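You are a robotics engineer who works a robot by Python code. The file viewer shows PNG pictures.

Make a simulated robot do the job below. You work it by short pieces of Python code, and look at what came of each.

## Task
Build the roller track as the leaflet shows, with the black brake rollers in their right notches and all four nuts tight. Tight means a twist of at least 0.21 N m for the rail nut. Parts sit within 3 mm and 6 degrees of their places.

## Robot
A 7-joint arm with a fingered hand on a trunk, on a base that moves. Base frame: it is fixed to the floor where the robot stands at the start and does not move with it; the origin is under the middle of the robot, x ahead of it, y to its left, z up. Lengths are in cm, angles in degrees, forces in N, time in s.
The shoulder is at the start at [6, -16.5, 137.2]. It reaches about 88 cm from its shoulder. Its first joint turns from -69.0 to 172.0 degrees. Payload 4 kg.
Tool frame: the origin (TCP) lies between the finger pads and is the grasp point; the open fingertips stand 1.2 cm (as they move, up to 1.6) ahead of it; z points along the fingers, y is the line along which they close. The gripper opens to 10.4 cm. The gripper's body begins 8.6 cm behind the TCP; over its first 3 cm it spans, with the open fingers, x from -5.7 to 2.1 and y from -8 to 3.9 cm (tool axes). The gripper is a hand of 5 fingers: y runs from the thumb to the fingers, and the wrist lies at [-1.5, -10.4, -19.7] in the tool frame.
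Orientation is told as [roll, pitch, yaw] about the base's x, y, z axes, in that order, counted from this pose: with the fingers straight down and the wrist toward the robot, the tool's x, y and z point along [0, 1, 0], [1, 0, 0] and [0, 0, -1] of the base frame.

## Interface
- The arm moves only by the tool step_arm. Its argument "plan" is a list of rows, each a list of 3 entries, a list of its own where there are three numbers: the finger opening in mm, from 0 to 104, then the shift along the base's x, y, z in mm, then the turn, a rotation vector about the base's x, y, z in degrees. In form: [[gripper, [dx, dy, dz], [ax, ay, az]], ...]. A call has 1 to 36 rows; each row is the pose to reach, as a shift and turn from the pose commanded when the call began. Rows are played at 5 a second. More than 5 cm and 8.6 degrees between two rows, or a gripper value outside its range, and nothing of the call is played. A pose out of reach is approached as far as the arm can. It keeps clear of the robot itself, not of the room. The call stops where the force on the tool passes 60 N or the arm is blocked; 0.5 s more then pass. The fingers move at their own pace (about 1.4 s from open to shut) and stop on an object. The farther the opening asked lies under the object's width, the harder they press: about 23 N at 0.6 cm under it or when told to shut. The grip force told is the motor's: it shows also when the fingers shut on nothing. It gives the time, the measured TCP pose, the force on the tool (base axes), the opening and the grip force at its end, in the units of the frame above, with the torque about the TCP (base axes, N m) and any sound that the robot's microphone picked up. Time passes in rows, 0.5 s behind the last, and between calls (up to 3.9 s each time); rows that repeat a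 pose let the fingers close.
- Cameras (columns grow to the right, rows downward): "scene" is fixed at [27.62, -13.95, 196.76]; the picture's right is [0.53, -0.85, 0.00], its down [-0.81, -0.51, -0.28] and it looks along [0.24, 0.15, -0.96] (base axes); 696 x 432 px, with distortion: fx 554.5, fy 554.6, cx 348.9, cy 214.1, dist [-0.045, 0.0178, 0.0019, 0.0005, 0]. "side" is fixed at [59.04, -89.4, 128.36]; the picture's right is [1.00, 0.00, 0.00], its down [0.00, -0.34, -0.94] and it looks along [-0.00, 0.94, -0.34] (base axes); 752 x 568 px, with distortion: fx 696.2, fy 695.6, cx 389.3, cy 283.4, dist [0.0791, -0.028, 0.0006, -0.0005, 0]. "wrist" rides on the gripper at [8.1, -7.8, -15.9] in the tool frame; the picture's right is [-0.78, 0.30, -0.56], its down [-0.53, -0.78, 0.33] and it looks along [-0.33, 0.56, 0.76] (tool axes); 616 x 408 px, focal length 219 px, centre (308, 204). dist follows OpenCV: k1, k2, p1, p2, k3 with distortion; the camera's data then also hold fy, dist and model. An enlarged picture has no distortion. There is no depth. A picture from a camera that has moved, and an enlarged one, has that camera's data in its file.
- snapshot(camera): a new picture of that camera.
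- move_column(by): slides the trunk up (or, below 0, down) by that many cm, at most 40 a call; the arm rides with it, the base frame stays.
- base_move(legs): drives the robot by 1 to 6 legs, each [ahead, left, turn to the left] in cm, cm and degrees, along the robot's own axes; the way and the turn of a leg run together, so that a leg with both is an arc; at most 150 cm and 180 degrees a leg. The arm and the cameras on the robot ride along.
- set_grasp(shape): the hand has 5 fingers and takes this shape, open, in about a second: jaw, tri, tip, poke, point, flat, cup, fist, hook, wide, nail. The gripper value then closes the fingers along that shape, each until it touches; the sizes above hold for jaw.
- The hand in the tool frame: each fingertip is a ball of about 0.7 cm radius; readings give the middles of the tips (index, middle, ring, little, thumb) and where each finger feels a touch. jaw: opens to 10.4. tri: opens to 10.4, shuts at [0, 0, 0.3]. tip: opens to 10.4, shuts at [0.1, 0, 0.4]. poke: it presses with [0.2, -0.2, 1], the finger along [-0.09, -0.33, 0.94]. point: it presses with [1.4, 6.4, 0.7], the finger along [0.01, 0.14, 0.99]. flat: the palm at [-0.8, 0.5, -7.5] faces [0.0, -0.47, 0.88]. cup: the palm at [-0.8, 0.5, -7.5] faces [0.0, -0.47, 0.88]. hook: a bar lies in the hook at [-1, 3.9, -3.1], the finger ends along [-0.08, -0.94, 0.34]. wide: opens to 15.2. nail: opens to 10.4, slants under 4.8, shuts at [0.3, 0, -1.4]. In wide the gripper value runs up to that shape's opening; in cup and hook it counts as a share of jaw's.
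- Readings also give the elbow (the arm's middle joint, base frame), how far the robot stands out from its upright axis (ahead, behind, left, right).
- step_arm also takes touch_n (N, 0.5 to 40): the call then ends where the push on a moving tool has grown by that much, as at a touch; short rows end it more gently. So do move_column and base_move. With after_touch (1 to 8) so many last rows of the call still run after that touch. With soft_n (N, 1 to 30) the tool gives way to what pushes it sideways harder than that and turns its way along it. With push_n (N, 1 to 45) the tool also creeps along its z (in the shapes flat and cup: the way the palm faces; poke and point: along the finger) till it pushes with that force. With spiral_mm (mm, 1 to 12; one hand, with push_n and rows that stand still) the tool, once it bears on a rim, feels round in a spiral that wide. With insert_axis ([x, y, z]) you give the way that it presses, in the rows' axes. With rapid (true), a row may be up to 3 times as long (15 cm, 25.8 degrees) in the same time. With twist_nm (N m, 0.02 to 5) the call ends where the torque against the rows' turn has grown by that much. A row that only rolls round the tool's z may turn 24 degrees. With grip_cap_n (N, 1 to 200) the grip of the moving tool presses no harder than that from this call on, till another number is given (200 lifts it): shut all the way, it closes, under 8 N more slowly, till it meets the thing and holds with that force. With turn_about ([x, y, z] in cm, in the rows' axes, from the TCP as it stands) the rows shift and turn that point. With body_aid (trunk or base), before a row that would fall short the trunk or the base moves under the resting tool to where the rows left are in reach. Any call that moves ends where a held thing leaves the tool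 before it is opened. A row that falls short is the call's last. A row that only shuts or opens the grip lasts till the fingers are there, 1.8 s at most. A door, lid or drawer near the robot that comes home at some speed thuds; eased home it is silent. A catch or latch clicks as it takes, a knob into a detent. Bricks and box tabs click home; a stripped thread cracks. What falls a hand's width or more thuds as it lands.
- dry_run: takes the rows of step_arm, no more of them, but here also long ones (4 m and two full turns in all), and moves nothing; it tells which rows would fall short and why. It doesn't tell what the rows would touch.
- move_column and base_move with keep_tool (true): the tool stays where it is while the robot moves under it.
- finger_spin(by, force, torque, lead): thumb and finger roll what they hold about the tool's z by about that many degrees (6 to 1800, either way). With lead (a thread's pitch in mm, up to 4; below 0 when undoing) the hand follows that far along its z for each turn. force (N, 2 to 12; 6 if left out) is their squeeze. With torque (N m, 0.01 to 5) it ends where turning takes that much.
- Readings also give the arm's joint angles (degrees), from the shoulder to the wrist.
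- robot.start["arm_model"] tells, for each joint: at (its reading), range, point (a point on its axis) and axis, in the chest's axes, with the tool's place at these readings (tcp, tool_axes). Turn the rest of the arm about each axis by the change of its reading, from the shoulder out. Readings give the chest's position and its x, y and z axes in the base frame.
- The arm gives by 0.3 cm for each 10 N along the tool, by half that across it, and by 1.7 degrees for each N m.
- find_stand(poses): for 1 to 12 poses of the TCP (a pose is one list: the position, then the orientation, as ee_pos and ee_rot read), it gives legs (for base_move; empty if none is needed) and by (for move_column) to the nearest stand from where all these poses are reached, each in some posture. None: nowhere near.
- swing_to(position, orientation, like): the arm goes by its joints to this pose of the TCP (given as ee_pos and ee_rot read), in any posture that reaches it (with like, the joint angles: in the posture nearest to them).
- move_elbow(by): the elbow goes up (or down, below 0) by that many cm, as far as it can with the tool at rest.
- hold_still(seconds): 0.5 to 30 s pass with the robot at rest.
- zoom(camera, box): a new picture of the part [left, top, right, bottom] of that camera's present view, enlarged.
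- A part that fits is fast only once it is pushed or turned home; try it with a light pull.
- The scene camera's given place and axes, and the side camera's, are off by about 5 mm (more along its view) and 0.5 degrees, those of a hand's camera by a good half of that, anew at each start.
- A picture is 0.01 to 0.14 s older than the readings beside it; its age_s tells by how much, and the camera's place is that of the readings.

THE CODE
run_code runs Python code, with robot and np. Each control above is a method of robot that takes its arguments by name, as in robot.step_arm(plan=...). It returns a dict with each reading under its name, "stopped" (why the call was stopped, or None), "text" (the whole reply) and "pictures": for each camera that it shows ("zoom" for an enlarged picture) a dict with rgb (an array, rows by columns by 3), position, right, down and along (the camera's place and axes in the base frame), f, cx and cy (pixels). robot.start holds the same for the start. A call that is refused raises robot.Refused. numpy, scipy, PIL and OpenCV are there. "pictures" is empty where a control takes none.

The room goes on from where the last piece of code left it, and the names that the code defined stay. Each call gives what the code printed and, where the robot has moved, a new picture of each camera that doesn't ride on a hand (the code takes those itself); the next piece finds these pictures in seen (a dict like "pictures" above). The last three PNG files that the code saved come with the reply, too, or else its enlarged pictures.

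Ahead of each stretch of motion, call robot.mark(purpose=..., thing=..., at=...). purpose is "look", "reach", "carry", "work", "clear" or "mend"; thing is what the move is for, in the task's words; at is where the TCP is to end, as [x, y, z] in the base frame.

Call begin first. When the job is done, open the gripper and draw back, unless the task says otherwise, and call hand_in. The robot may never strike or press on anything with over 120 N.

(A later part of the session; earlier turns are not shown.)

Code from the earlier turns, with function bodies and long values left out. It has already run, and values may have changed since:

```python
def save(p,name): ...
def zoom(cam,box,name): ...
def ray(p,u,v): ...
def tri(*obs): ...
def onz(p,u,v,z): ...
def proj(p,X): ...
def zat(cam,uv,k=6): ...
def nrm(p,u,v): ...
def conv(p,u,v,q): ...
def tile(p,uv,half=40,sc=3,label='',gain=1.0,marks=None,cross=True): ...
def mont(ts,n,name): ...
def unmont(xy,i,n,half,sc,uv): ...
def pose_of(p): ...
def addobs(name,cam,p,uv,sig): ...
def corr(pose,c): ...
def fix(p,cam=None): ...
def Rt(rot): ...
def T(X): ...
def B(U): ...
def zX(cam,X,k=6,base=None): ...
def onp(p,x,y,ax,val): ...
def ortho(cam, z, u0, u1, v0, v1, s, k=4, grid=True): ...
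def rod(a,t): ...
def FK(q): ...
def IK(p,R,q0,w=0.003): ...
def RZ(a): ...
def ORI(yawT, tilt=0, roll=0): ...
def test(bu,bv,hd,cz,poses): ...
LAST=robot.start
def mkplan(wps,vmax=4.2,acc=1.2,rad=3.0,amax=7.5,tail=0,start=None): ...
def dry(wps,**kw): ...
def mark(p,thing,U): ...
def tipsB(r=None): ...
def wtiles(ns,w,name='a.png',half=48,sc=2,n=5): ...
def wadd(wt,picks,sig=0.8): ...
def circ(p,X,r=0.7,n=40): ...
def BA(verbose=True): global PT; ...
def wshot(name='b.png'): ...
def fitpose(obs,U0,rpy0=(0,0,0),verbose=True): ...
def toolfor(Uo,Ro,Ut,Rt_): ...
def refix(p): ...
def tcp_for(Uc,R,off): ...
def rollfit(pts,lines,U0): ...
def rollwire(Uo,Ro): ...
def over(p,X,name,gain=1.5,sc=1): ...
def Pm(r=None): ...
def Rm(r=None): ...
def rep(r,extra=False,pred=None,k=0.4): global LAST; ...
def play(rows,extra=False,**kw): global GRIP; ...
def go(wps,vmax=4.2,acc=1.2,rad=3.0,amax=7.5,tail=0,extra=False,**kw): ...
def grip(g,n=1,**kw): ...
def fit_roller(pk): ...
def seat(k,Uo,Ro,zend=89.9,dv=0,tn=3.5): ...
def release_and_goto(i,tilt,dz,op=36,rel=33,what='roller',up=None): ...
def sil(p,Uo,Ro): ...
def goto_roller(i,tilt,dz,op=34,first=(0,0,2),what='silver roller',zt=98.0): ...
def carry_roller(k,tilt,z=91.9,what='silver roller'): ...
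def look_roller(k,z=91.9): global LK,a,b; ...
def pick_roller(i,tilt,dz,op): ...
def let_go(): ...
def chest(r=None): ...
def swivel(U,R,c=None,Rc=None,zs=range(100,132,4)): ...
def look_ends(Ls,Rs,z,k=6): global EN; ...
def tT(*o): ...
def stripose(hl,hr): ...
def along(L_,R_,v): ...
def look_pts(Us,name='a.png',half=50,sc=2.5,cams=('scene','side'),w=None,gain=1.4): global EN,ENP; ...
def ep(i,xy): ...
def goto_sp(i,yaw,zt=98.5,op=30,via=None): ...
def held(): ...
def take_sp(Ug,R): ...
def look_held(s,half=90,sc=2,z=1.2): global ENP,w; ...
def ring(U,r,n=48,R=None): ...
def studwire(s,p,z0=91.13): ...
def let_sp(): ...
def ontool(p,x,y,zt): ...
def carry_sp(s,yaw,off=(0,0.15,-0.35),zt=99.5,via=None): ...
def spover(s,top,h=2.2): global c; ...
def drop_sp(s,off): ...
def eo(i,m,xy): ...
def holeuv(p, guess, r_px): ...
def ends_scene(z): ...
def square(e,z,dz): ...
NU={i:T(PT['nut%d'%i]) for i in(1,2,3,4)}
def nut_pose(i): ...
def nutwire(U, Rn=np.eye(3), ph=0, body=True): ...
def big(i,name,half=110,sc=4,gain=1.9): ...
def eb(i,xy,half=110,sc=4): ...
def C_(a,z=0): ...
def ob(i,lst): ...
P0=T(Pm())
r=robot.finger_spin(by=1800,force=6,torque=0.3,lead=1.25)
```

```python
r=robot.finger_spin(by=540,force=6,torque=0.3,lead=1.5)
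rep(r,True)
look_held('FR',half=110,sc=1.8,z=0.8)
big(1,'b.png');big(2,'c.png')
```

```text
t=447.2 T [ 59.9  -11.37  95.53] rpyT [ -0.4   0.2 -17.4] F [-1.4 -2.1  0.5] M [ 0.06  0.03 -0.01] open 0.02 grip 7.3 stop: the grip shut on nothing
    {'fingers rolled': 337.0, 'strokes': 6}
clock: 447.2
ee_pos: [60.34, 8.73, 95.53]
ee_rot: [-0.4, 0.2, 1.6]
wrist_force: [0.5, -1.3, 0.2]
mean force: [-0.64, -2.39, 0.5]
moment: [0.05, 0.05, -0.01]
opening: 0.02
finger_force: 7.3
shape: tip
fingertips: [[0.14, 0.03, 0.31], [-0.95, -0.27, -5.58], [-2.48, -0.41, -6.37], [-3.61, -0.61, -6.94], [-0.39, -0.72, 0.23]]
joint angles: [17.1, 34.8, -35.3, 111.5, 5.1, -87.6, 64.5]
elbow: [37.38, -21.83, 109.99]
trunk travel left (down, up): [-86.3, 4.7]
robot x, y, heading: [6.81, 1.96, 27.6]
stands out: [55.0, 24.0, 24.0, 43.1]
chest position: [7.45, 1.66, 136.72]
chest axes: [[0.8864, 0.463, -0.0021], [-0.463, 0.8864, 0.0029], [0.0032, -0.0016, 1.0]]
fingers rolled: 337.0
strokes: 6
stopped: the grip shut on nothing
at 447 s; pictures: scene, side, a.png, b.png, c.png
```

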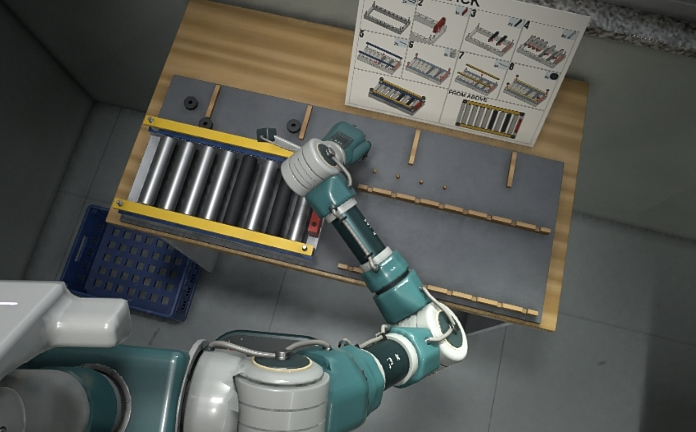

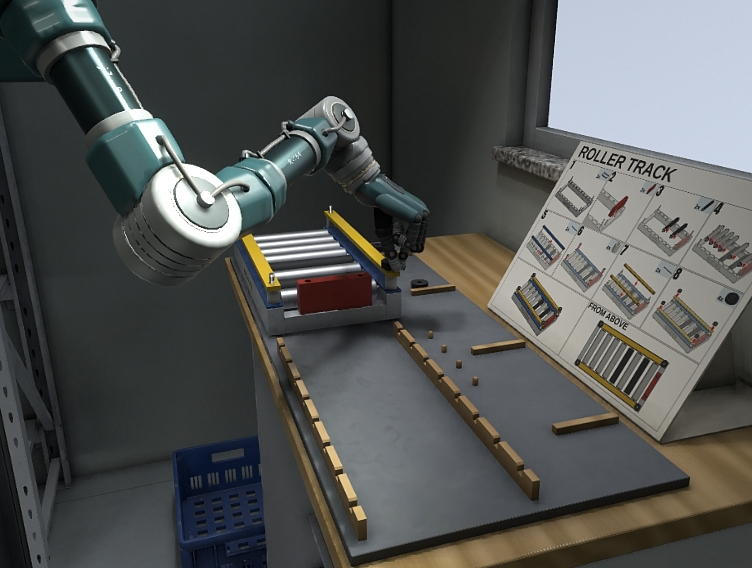

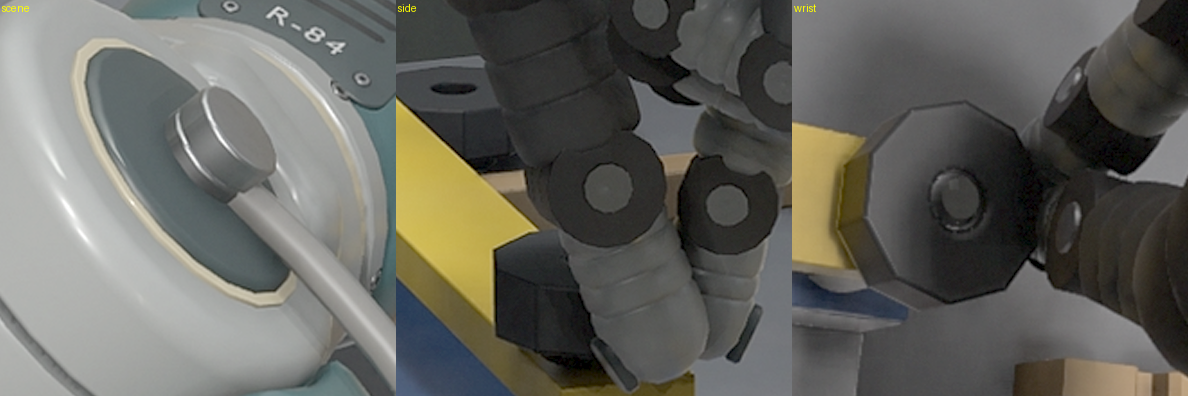

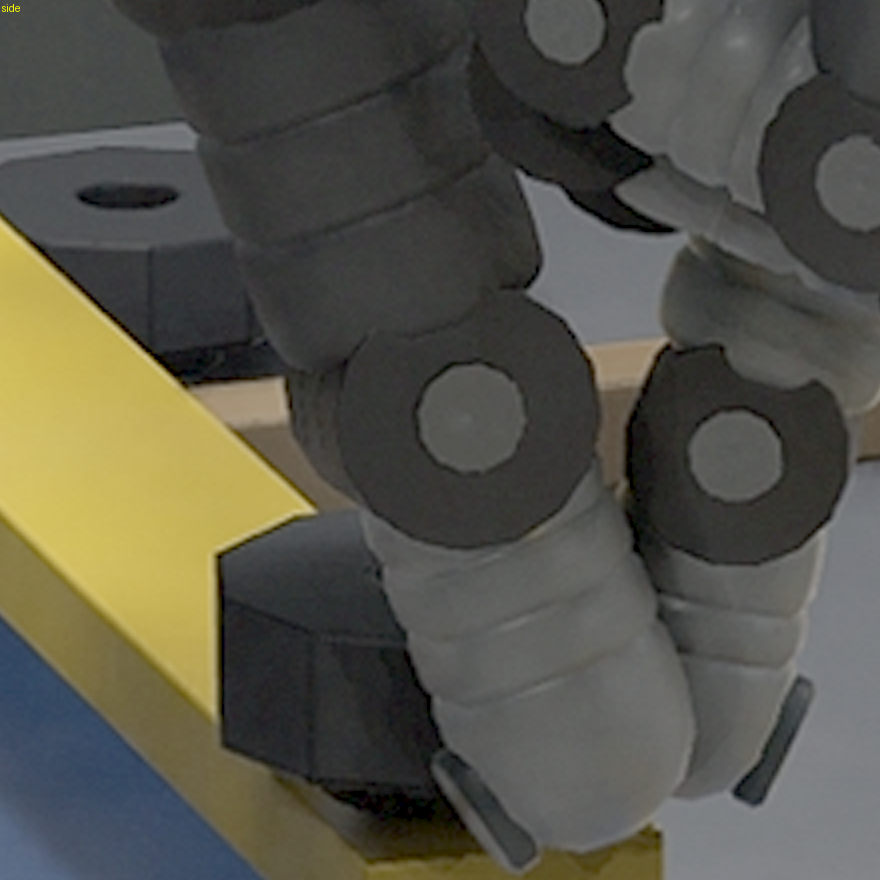

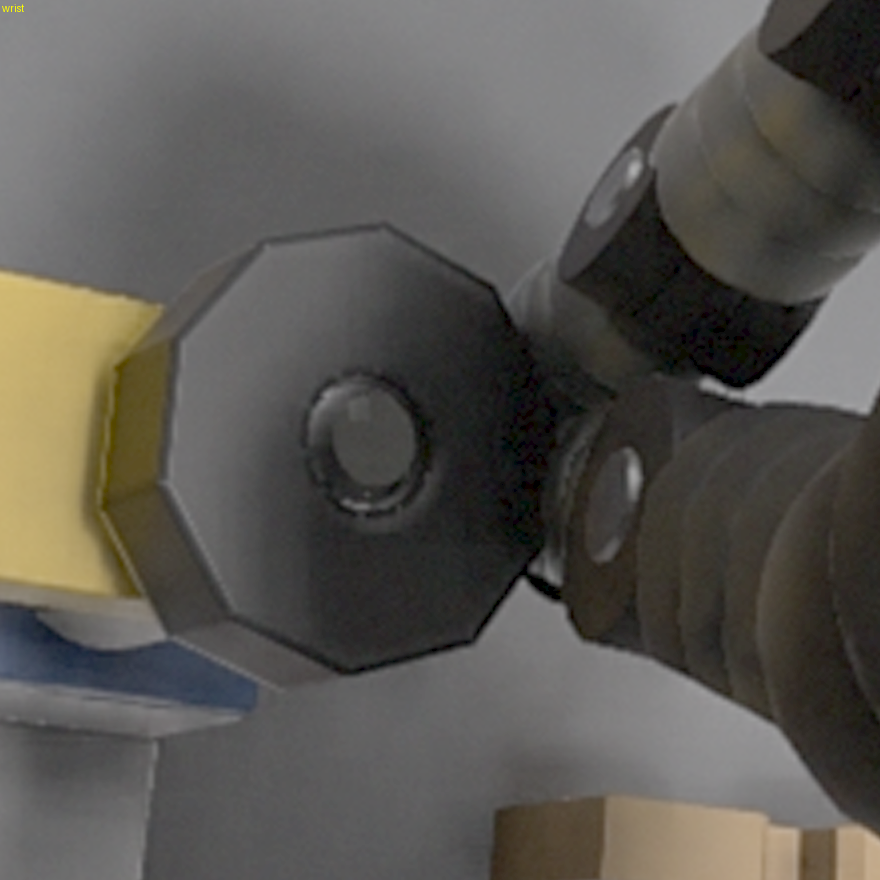

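```python
def phase(i,ctr,pts,z):
    c=onp(*eb(i,ctr),2,z);A=[]
    for xy in pts:
        q=onp(*eb(i,xy),2,z)-c;A.append(np.degrees(np.arctan2(q[1],q[0])));
    A=np.array(A);ph=np.degrees(np.angle(np.mean(np.exp(1j*np.radians(A*10)))))/10
    print('centre',c,'angles',A.round(1),'corner phase',ph%36,'flat phase',(ph+18)%36);return ph%36
ph=phase(2,(367,443),[(385,225),(265,243),(178,340),(165,482),(230,615),(352,672),(473,640),(497,290)],95.54)
p=EN[1][0]
tile(p,EN[1][1]+[0,20],110,4,'side',1.9,marks=proj(p,nutwire([58.94,-9.27,95.54],np.eye(3),ph)),cross=False).save('a.png')
print(robot.hold_still.__doc__)
```

```text
centre [59.04 -9.19 95.54] angles [   1.3   37.2   73.4  109.4  146.1 -177.7 -141.4  -35.7] corner phase 1.5878065863374964 flat phase 19.587806586337496
None
at 447 s; pictures: a.png
```

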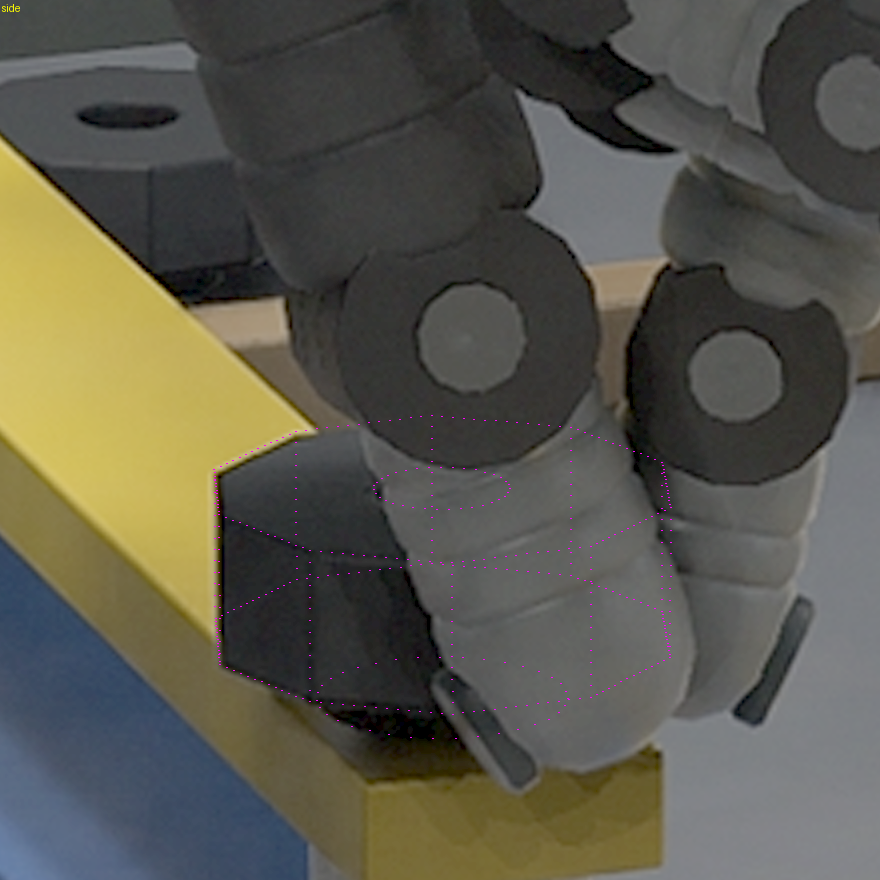

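```python
GRIP=0.0
P0=T(Pm());R3=ORI(55.6)
Ut=tcp_for([58.94,-9.26,95.45],R3,[0.02,-0.06,0])
wps=[(P0+[0.1,-0.4,2.0],ORI(-12),8,0.8),([59.0,-9.4,97.8],ORI(45),40),(Ut+[0,0,1.5],R3,40),(Ut,R3,40,0.6)]
dry(wps,vmax=2.0,acc=0.8,rad=1.0)
mark('mend','nut',Ut)
go(wps,vmax=2.0,acc=0.8,rad=1.0,grip_cap_n=200)
look_held('FR',half=110,sc=1.8,z=0.8)
big(1,'b.png');big(2,'c.png')
```

```text
16 every row is in reach
fingertips at the last pose, as now bent (base frame): [[58.5, 10.7, 95.2], [59.5, 10.0, 101.1], [61.0, 9.4, 101.8], [62.0, 9.0, 102.4], [58.9, 9.8, 95.2]]
t=450.9 T [58.86 -9.08 95.52] rpyT [ 0.4  0.1 55.9] F [-0.1 -0.2 -0.2] M [-0.01 -0.03  0.01] open 3.91 grip 0.0 stop:
at 451 s; pictures: scene, side, a.png, b.png, c.png
```

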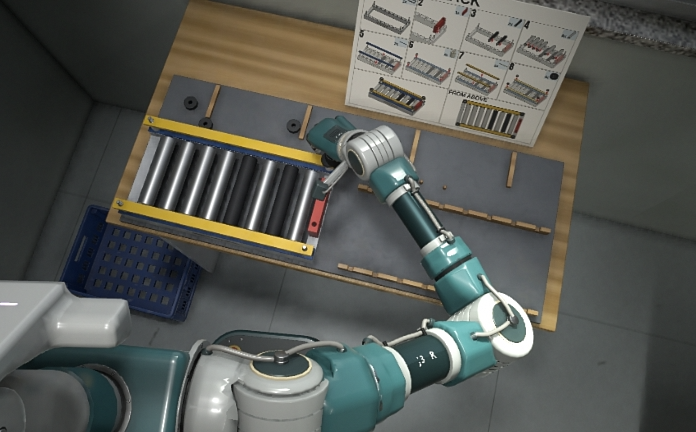

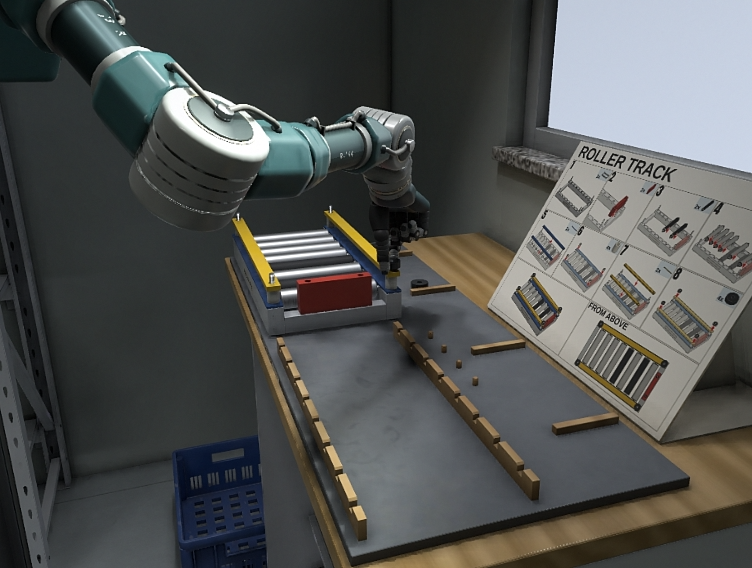

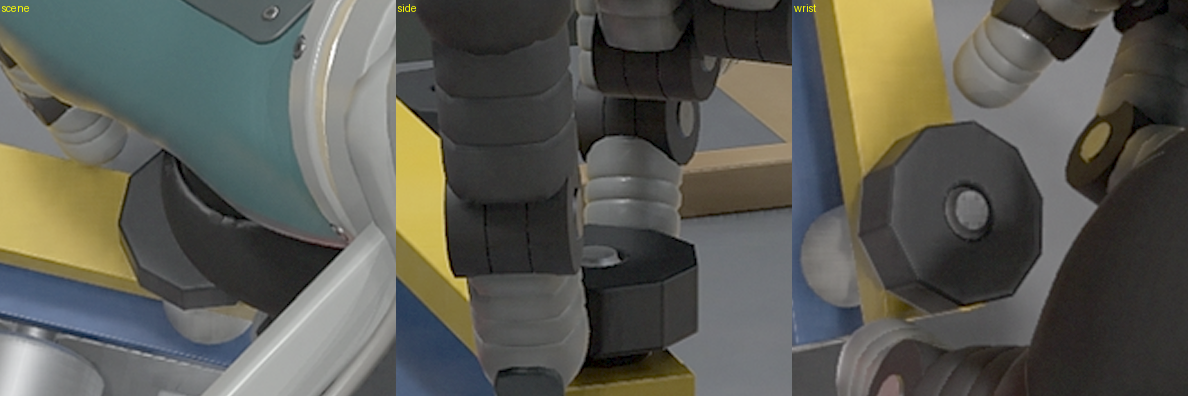

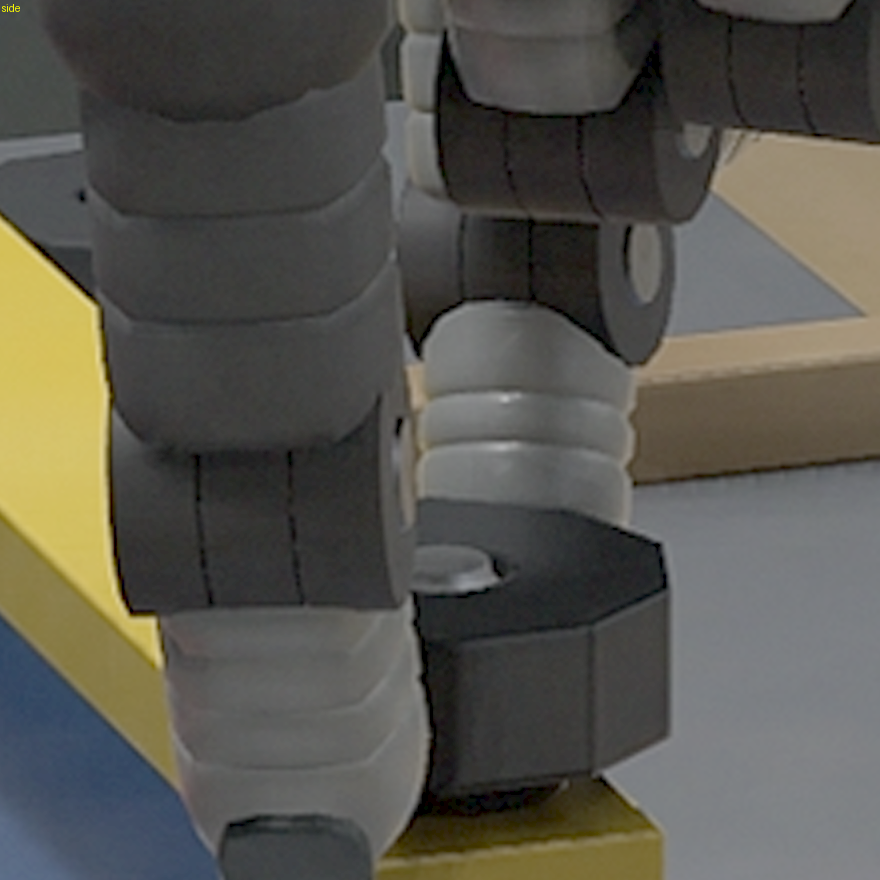

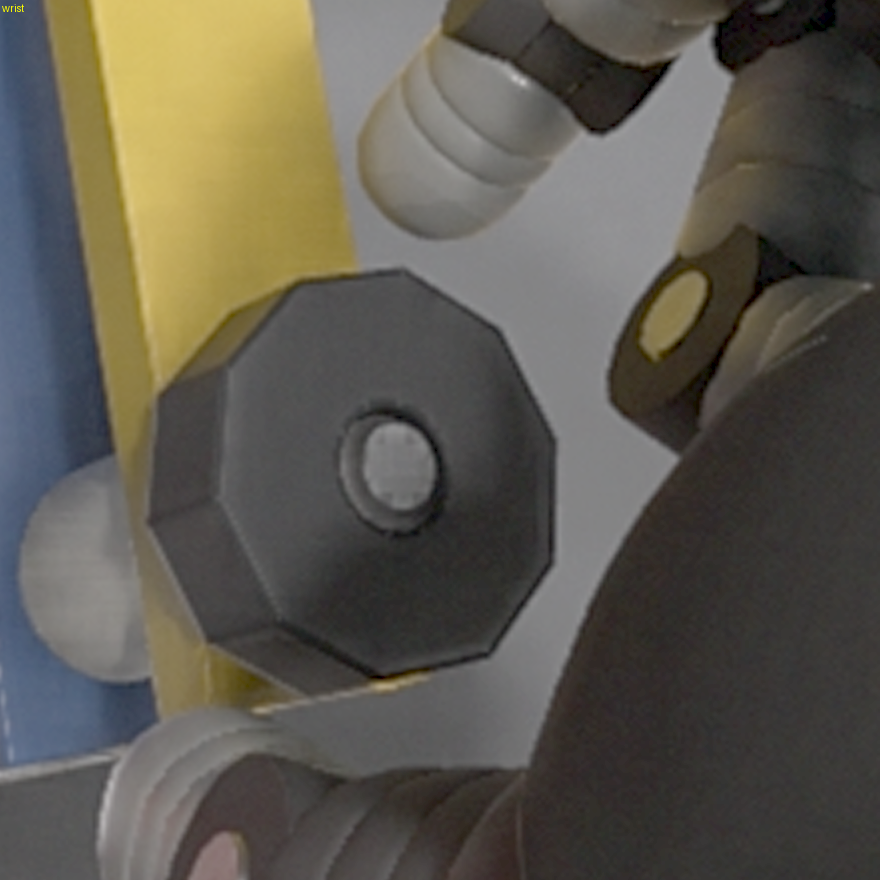

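```python
print(ontool(*eb(2,(392,472)),-0.03))
mark('work','nut',T(Pm()))
grip(15,1,grip_cap_n=24)
print(LAST['text'])
look_held('FR',half=110,sc=1.8,z=0.8)
big(2,'c.png')
```

```text
(array([59.07, -9.35, 95.55]), array([-0.33, -0.1 , -0.03]))
t=452.0 T [58.89 -9.22 95.37] rpyT [ 0.2  0.2 55.8] F [-0.2 -0.9  0.2] M [-0.02 -0.05 -0.11] open 2.4 grip 23.2 stop: 
    {'touch': [[0.18, 1.38, 0.3], None, None, None, [0.01, -1.42, 0.2]]}
clock: 452.0
ee_pos: [58.69, 10.44, 95.37]
ee_rot: [0.2, 0.2, 74.8]
wrist_force: [1.7, -1.9, 0.8]
mean force: [0.09, -0.88, 0.15]
moment: [0.0, -0.05, -0.11]
opening: 2.4
finger_force: 23.2
shape: tip
fingertips: [[0.19, 1.8, 0.34], [-0.89, -0.34, -5.17], [-2.51, -0.69, -6.03], [-3.57, -0.68, -6.55], [0.11, -1.9, 0.17]]
touch: [[0.18, 1.38, 0.3], -, -, -, [0.01, -1.42, 0.2]]
joint angles: [26.3, 51.6, -43.5, 103.3, 62.6, -52.2, -13.4]
elbow: [41.65, -27.97, 117.46]
joints allow a turn about the tool's z of: [140.0, -170.0]
trunk travel left (down, up): [-86.3, 4.7]
robot x, y, heading: [6.81, 1.95, 27.6]
stands out: [56.0, 24.0, 24.0, 50.8]
chest position: [7.47, 1.59, 136.72]
chest axes: [[0.8864, 0.4628, -0.0021], [-0.4628, 0.8864, 0.0034], [0.0034, -0.0021, 1.0]]
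at 452 s; pictures: scene, side, a.png, c.png
```

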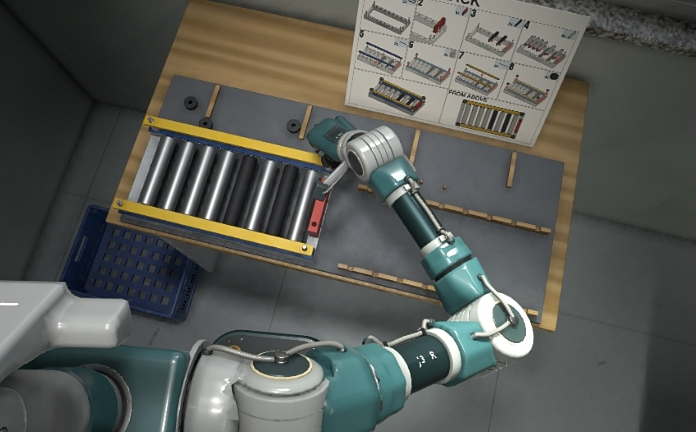

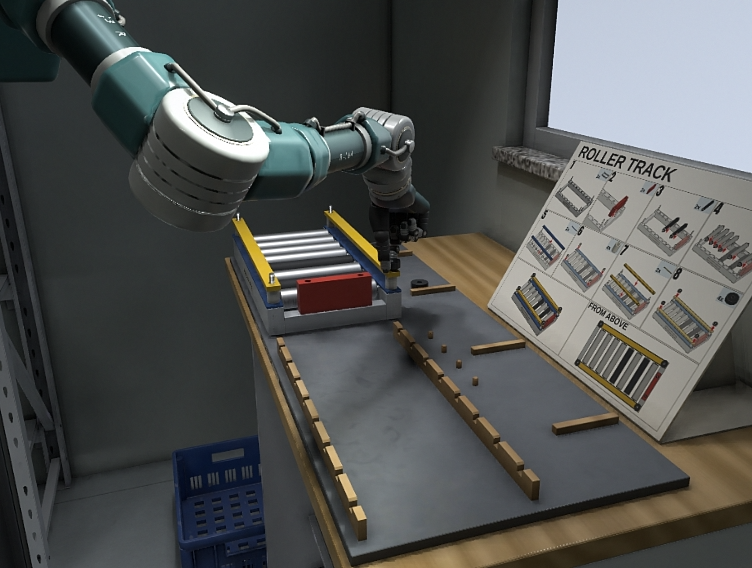

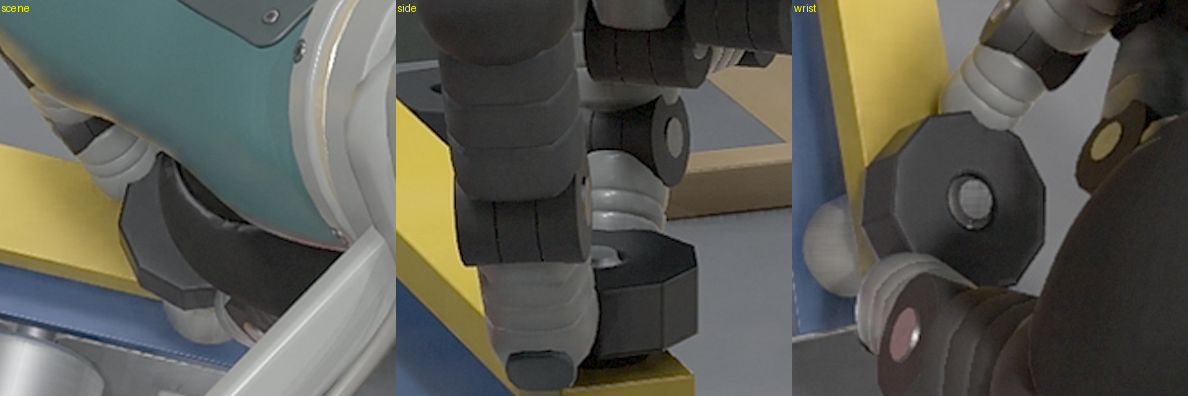

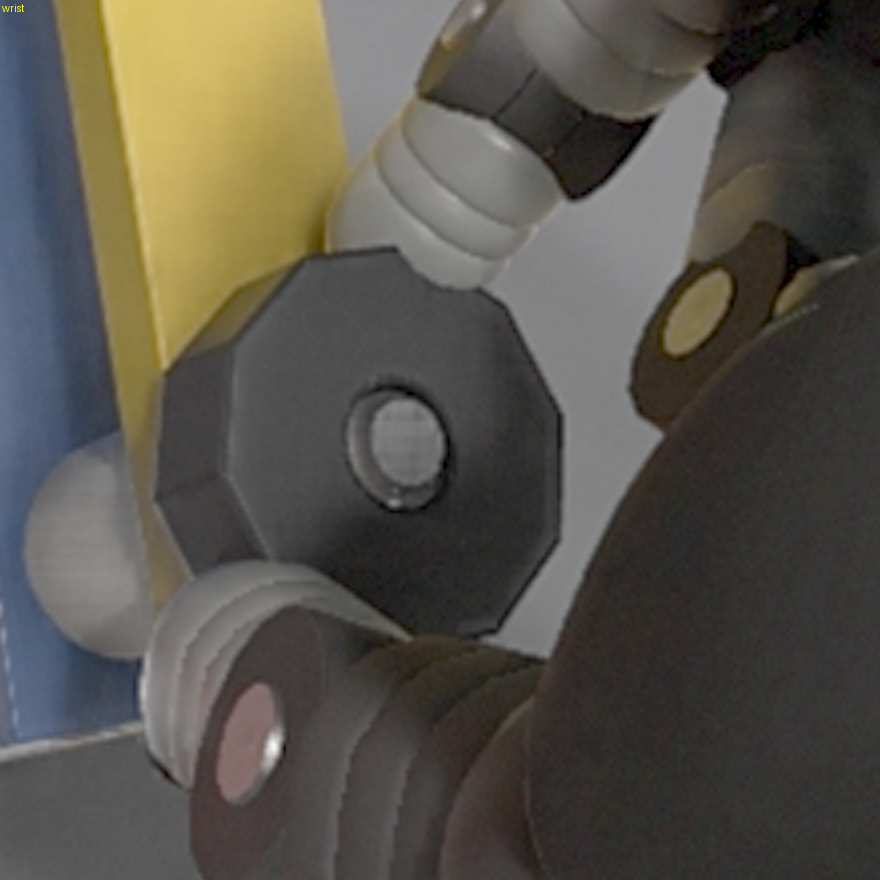

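```python
for i in range(4):
    r=robot.snapshot(camera='wrist');print({k:v for k,v in r.items() if k not in('pictures',)})
```

```text
{'stopped': None, 'text': 'taken', 'taken': ''}
{'stopped': None, 'text': 'taken', 'taken': ''}
{'stopped': None, 'text': 'taken', 'taken': ''}
{'stopped': None, 'text': 'taken', 'taken': ''}
at 452 s; pictures: none, as the robot has not moved
```

```python
def twist(deg,nm,step=2.0,shift=(0,0,0),g=None,**kw):
    n=int(round(deg/step));g=GRIP if g is None else g
    s=Rm()@np.array(shift,float)*10
    rows=[[float(g),[float(x) for x in s*min(1,(k+1)/4)],[0,0,-step*(k+1)]] for k in range(n)]
    return play(rows,twist_nm=nm,**kw)
twist(28,0.3,shift=(-0.12,0,0))
print(LAST['text'])
look_held('FR',half=110,sc=1.8,z=0.8)
big(1,'b.png');big(2,'c.png')
```

```text
t=456.1 T [58.92 -9.36 95.38] rpyT [ 0.4  0.1 31.3] F [-0.  -1.9  0.3] M [-0.01  0.01  0.29] open 2.35 grip 23.1 stop: stopped in row 14: the torque grew by the amount asked; the commanded pose is now the meas
    {'touch': [[0.3, 1.3, 0.48], None, None, None, [0.16, -1.54, 0.31]]}
clock: 456.1
ee_pos: [58.76, 10.31, 95.38]
ee_rot: [0.4, 0.1, 50.3]
wrist_force: [0.6, -1.8, 0.3]
moment: [-0.01, 0.01, 0.29]
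opening: 2.35
finger_force: 23.1
shape: tip
fingertips: [[0.35, 1.7, 0.38], [-0.91, -0.25, -5.86], [-2.44, -0.41, -6.59], [-3.69, -0.59, -7.0], [0.02, -1.94, 0.37]]
touch: [[0.3, 1.3, 0.48], -, -, -, [0.16, -1.54, 0.31]]
joint angles: [19.9, 48.8, -39.3, 110.1, 37.2, -57.3, 21.5]
elbow: [39.95, -27.73, 115.6]
joints allow a turn about the tool's z of: [120.0, -200.0]
trunk travel left (down, up): [-86.3, 4.7]
robot x, y, heading: [6.81, 1.96, 27.6]
stands out: [54.9, 24.0, 24.0, 49.7]
chest position: [7.44, 1.6, 136.76]
chest axes: [[0.8863, 0.4631, -0.0019], [-0.4631, 0.8863, 0.0033], [0.0032, -0.002, 1.0]]
stopped in row 14: the torque grew by the amount asked; the commanded pose is now the measured one
at 456 s; pictures: scene, side, a.png, b.png, c.png
```

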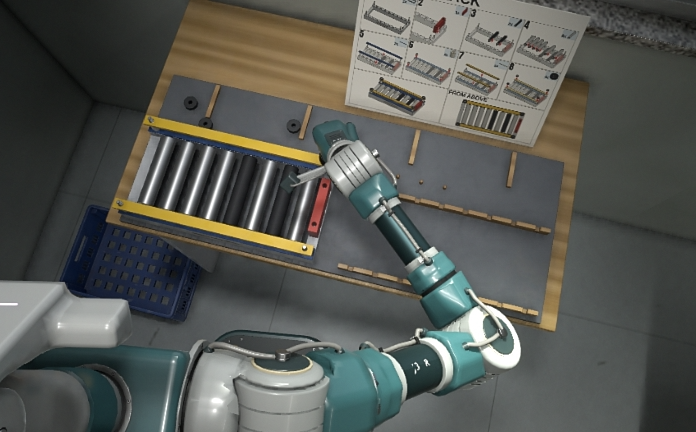

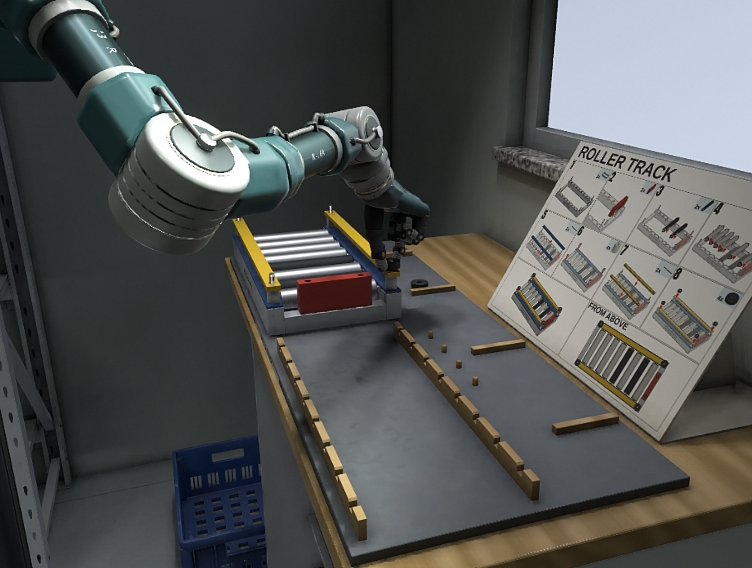

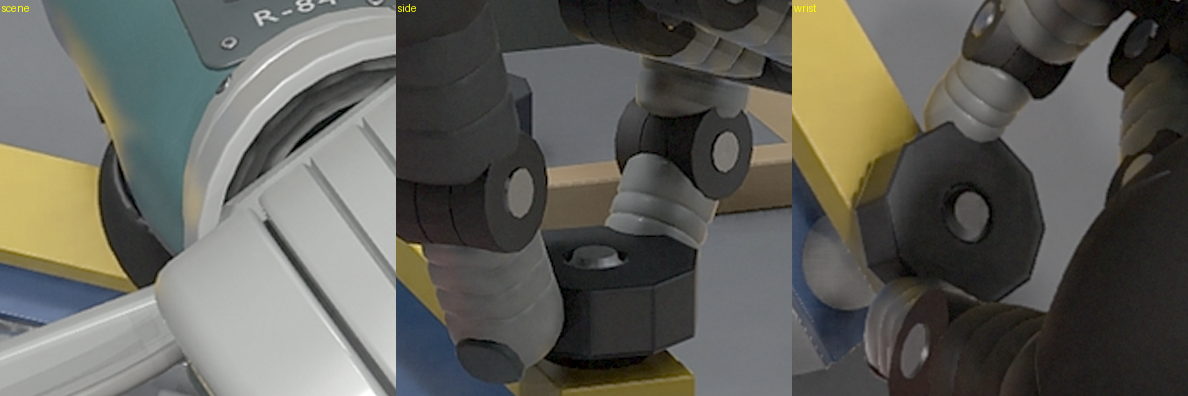

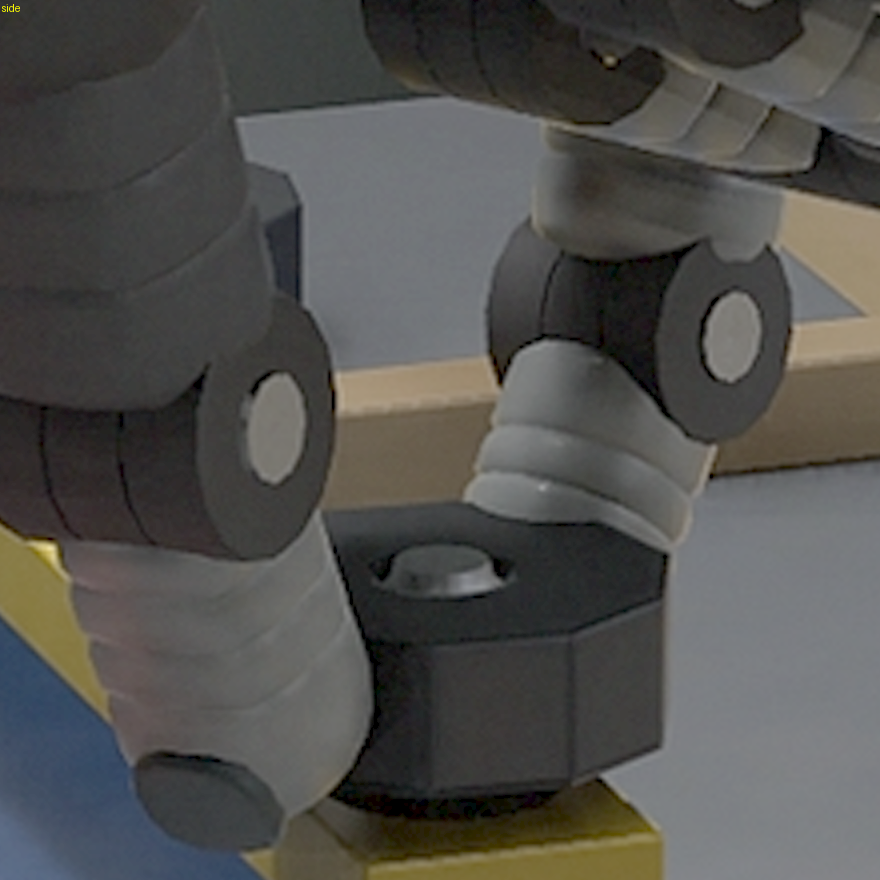

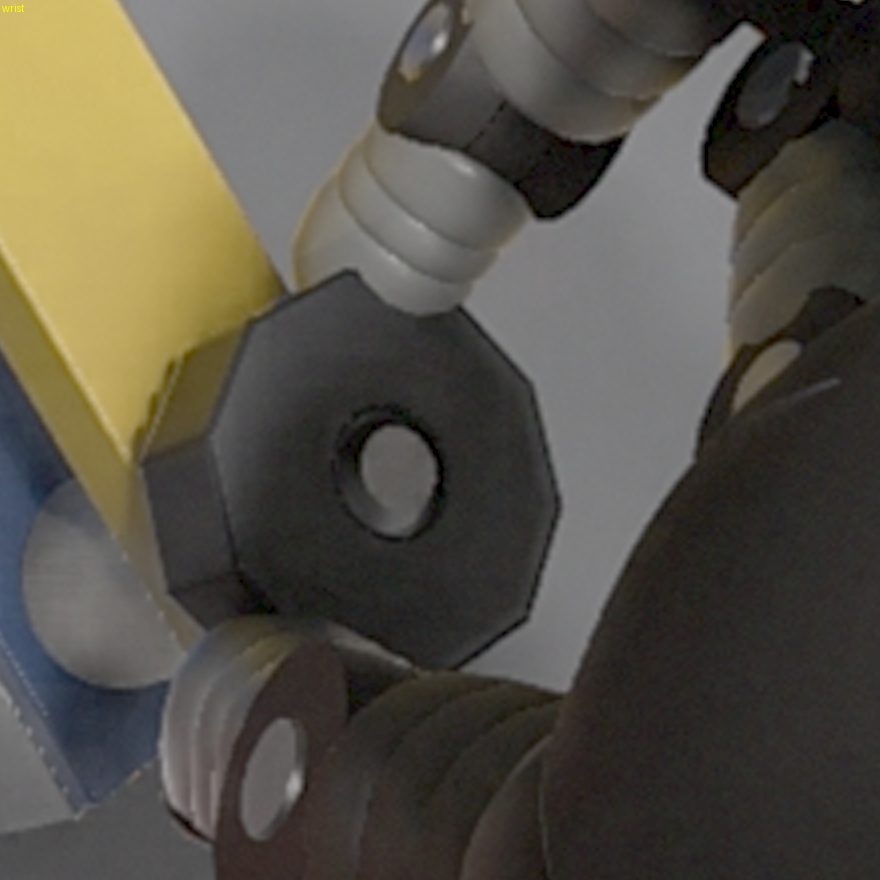

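```python
r=robot.hold_still(seconds=0.5);rep(r,pred=(Pm(),Rm()))
ortho('scene',87.55,60,74,-8,8,50,6).save('a.png')
w=wshot('b.png')
```

```text
t=456.6 T [58.92 -9.36 95.37] rpyT [ 0.4  0.1 31.3] F [ 0.  -1.4  0.2] M [ 0.03 -0.    0.32] open 2.35 grip 23.2 stop: 
    {'touch': [[0.3, 1.28, 0.41], None, None, None, [0.1, -1.48, 0.33]]}
at 457 s; pictures: scene, side, a.png, b.png
```

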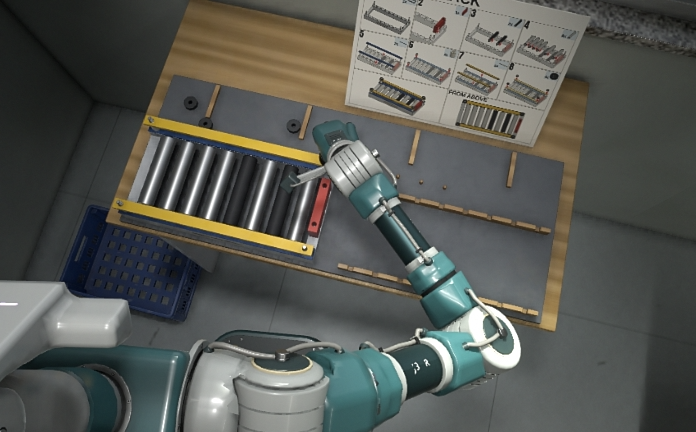

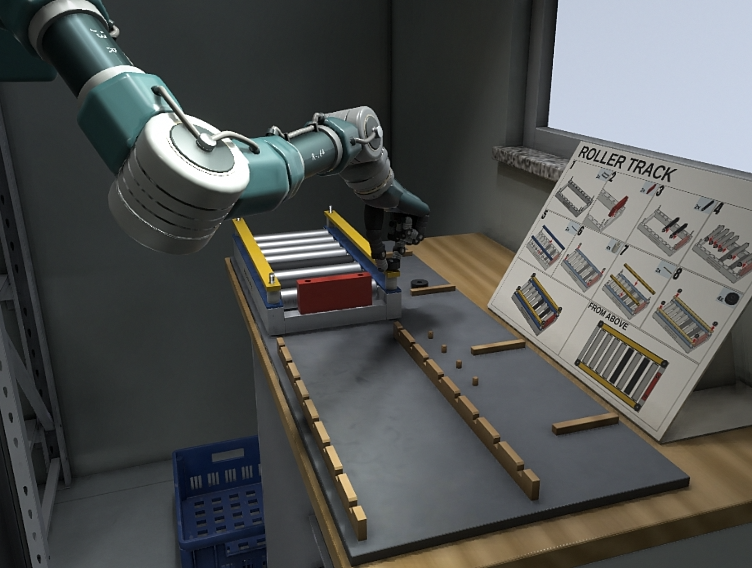

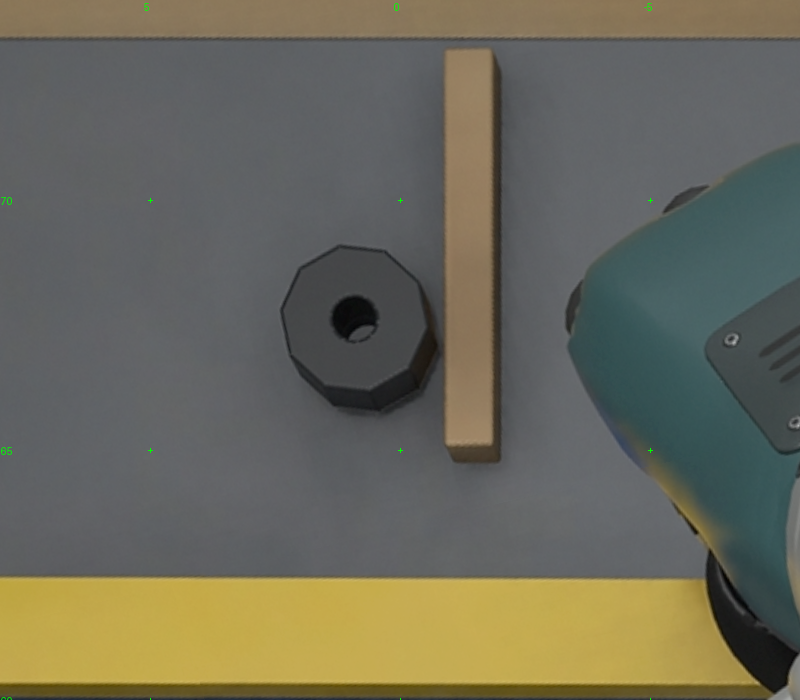

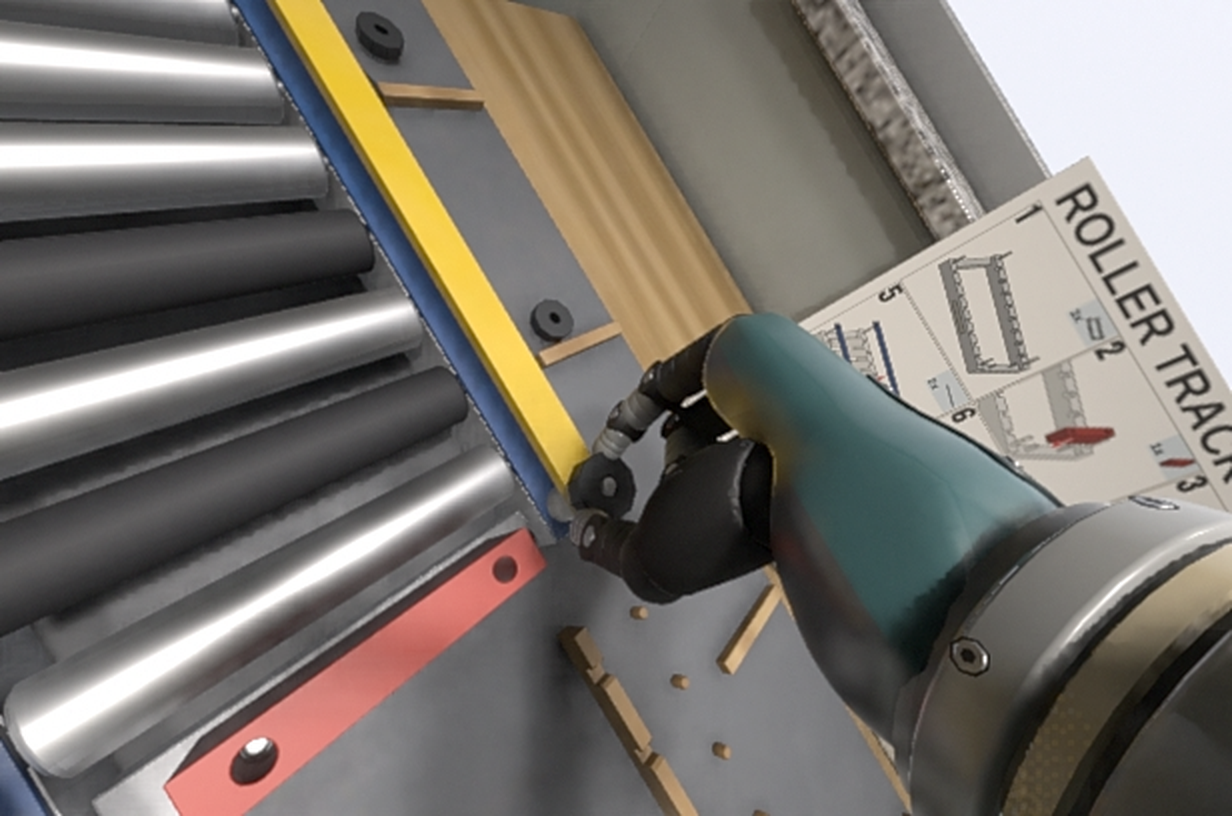

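```python
sc_=fix(seen['scene'],'scene');si_=fix(seen['side'],'side')
tT((sc_,346,105),(si_,488,306))
Ug,R=nut_pose(4);Ug[2]=87.53;print(Ug)
P0=T(Pm())
wps=[(P0+[0,0,2.2],None,40,1.0),([62,-5.5,98.6],ORI(18),40),([Ug[0]-0.3,Ug[1]-0.3,96],R,40),(Ug+[0,0,1.7],R,40,2.2)]
dry(wps,vmax=3.6)
```

```text
[75.98 -8.64 85.58] [0.05, 0.05]
[67.63  0.89 87.53]
13 every row is in reach
fingertips at the last pose, as now bent (base frame): [[65.3, 23.7, 89.0], [63.7, 22.1, 95.3], [63.8, 20.5, 96.0], [63.8, 19.2, 96.4], [61.9, 22.6, 89.1]]
at 457 s; pictures: scene, side
```

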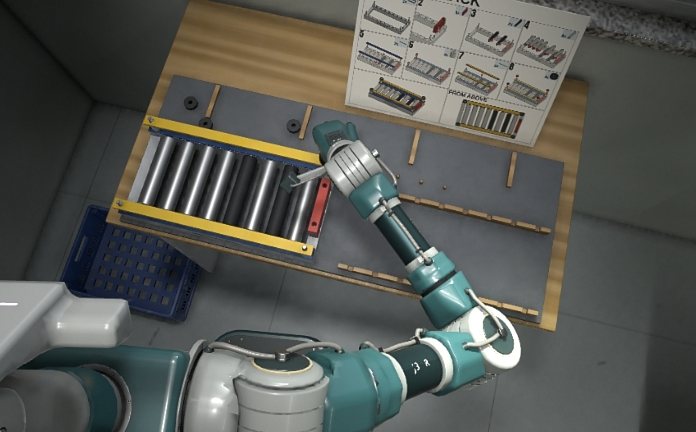

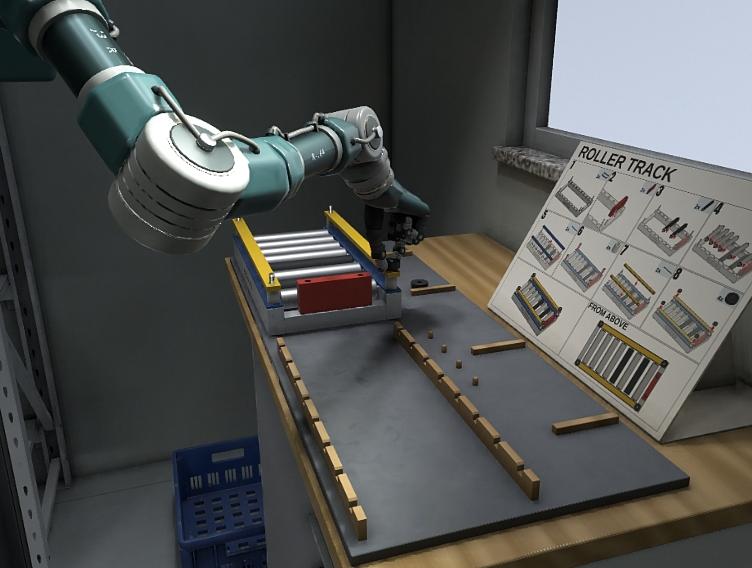

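```python
mark('clear','nut',P0+[0,0,2.2])
grip(38,1)
P0=T(Pm());wps[0]=(P0+[0,0,2.2],None,40,1.0)
mark('reach','nut',Ug)
go(wps,vmax=3.6)
w=wshot(None)
look_pts([NU[4]],half=90,sc=2,cams=('side','wrist'),w=w)
ENP=(2,90,3)
mont([tile(p,uv,90,3,p['cam'],1.9,cross=True) for p,uv in EN],2,'a.png')
```

```text
t=458.1 T [58.9  -9.35 95.41] rpyT [ 0.4  0.1 30.6] F [-0.  -0.1 -0.2] M [-0.02  0.02  0.  ] open 3.99 grip 0.0 stop: 
t=461.2 T [67.72  1.06 89.3 ] rpyT [-0.2  0.1 -7.6] F [ 0.3 -0.3  0.6] M [-0.02  0.04  0.02] open 4.09 grip 0.0 stop:
at 461 s; pictures: scene, side, a.png
```

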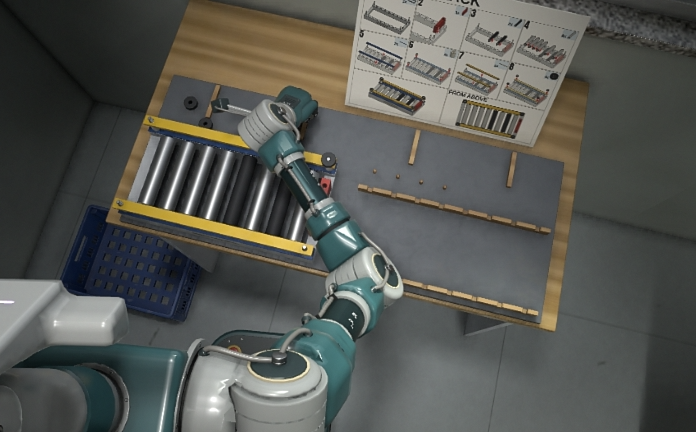

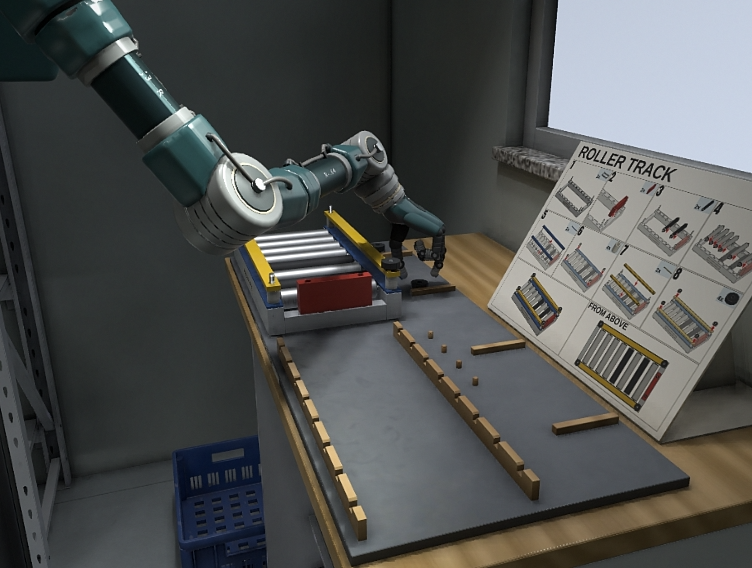

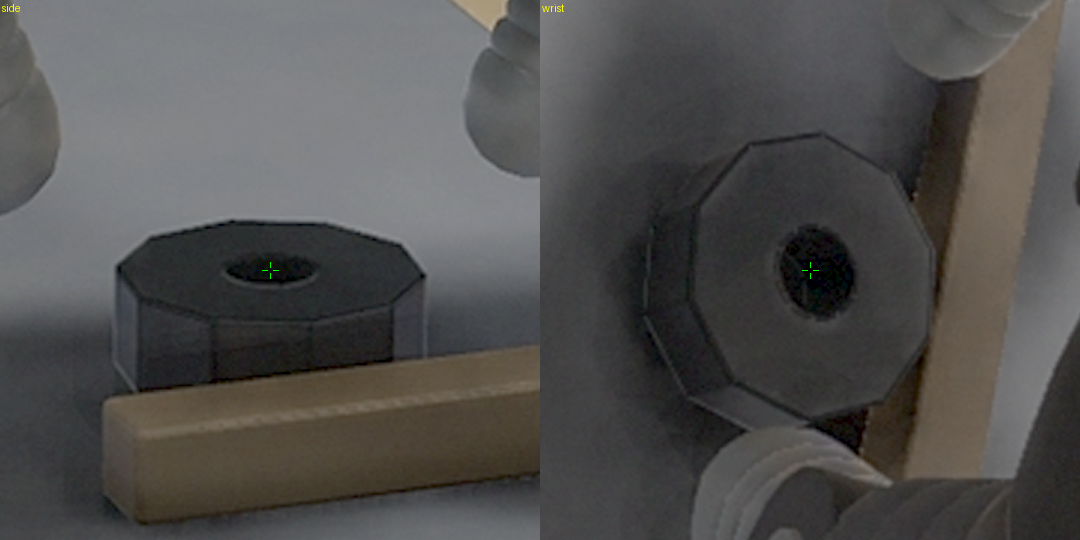

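```python
X,q=ontool(*ep(1,(816,272)),T(Pm(LAST))[2]-87.55);print(X,q,T(Pm()))
d=q-np.array([-0.12,-0.08,q[2]])
Uc=T(Pm()+Rm()@d);print('by wrist',Uc,'by fixed',Ug)
Ug2=np.r_[(Uc[:2]+Ug[:2])/2,87.53];print(Ug2)
go([(Ug2,R,None)],vmax=0.8,acc=0.5,touch_n=4,grip_cap_n=8)
if not LAST['stopped']:
    grip(20,1,grip_cap_n=8)
print(LAST['fingertips'])
w=wshot(None)
look_pts([NU[4]],half=90,sc=2,cams=('side','wrist'),w=w)
ENP=(2,90,3)
mont([tile(p,uv,90,3,p['cam'],1.9,cross=True) for p,uv in EN],2,'a.png')
```

```text
[67.64  0.84 87.55] [-0.23 -0.04  1.75] [67.67  0.96 89.26]
by wrist [67.69  0.85 89.26] by fixed [67.63  0.89 87.53]
[67.66  0.87 87.53]
t=462.5 T [67.75  0.76 87.49] rpyT [-0.2  0.  -7.6] F [ 1.1 -0.8 -0.2] M [-0.02  0.02 -0.03] open 4.09 grip 0.0 stop: 
t=464.2 T [67.74  0.77 87.5 ] rpyT [-0.2  0.  -7.6] F [-0.   0.   0.1] M [ 0.02  0.   -0.02] open 2.59 grip 7.1 stop: 
    {'touch': [[-0.05, 1.38, 0.47], None, None, None, [0.1, -1.4, 0.32]]}
[[0.06, 1.87, 0.42], [-0.86, -0.34, -5.35], [-2.59, -0.72, -5.99], [-3.59, -0.79, -6.66], [0.09, -2.05, 0.25]]
at 464 s; pictures: scene, side, a.png
```

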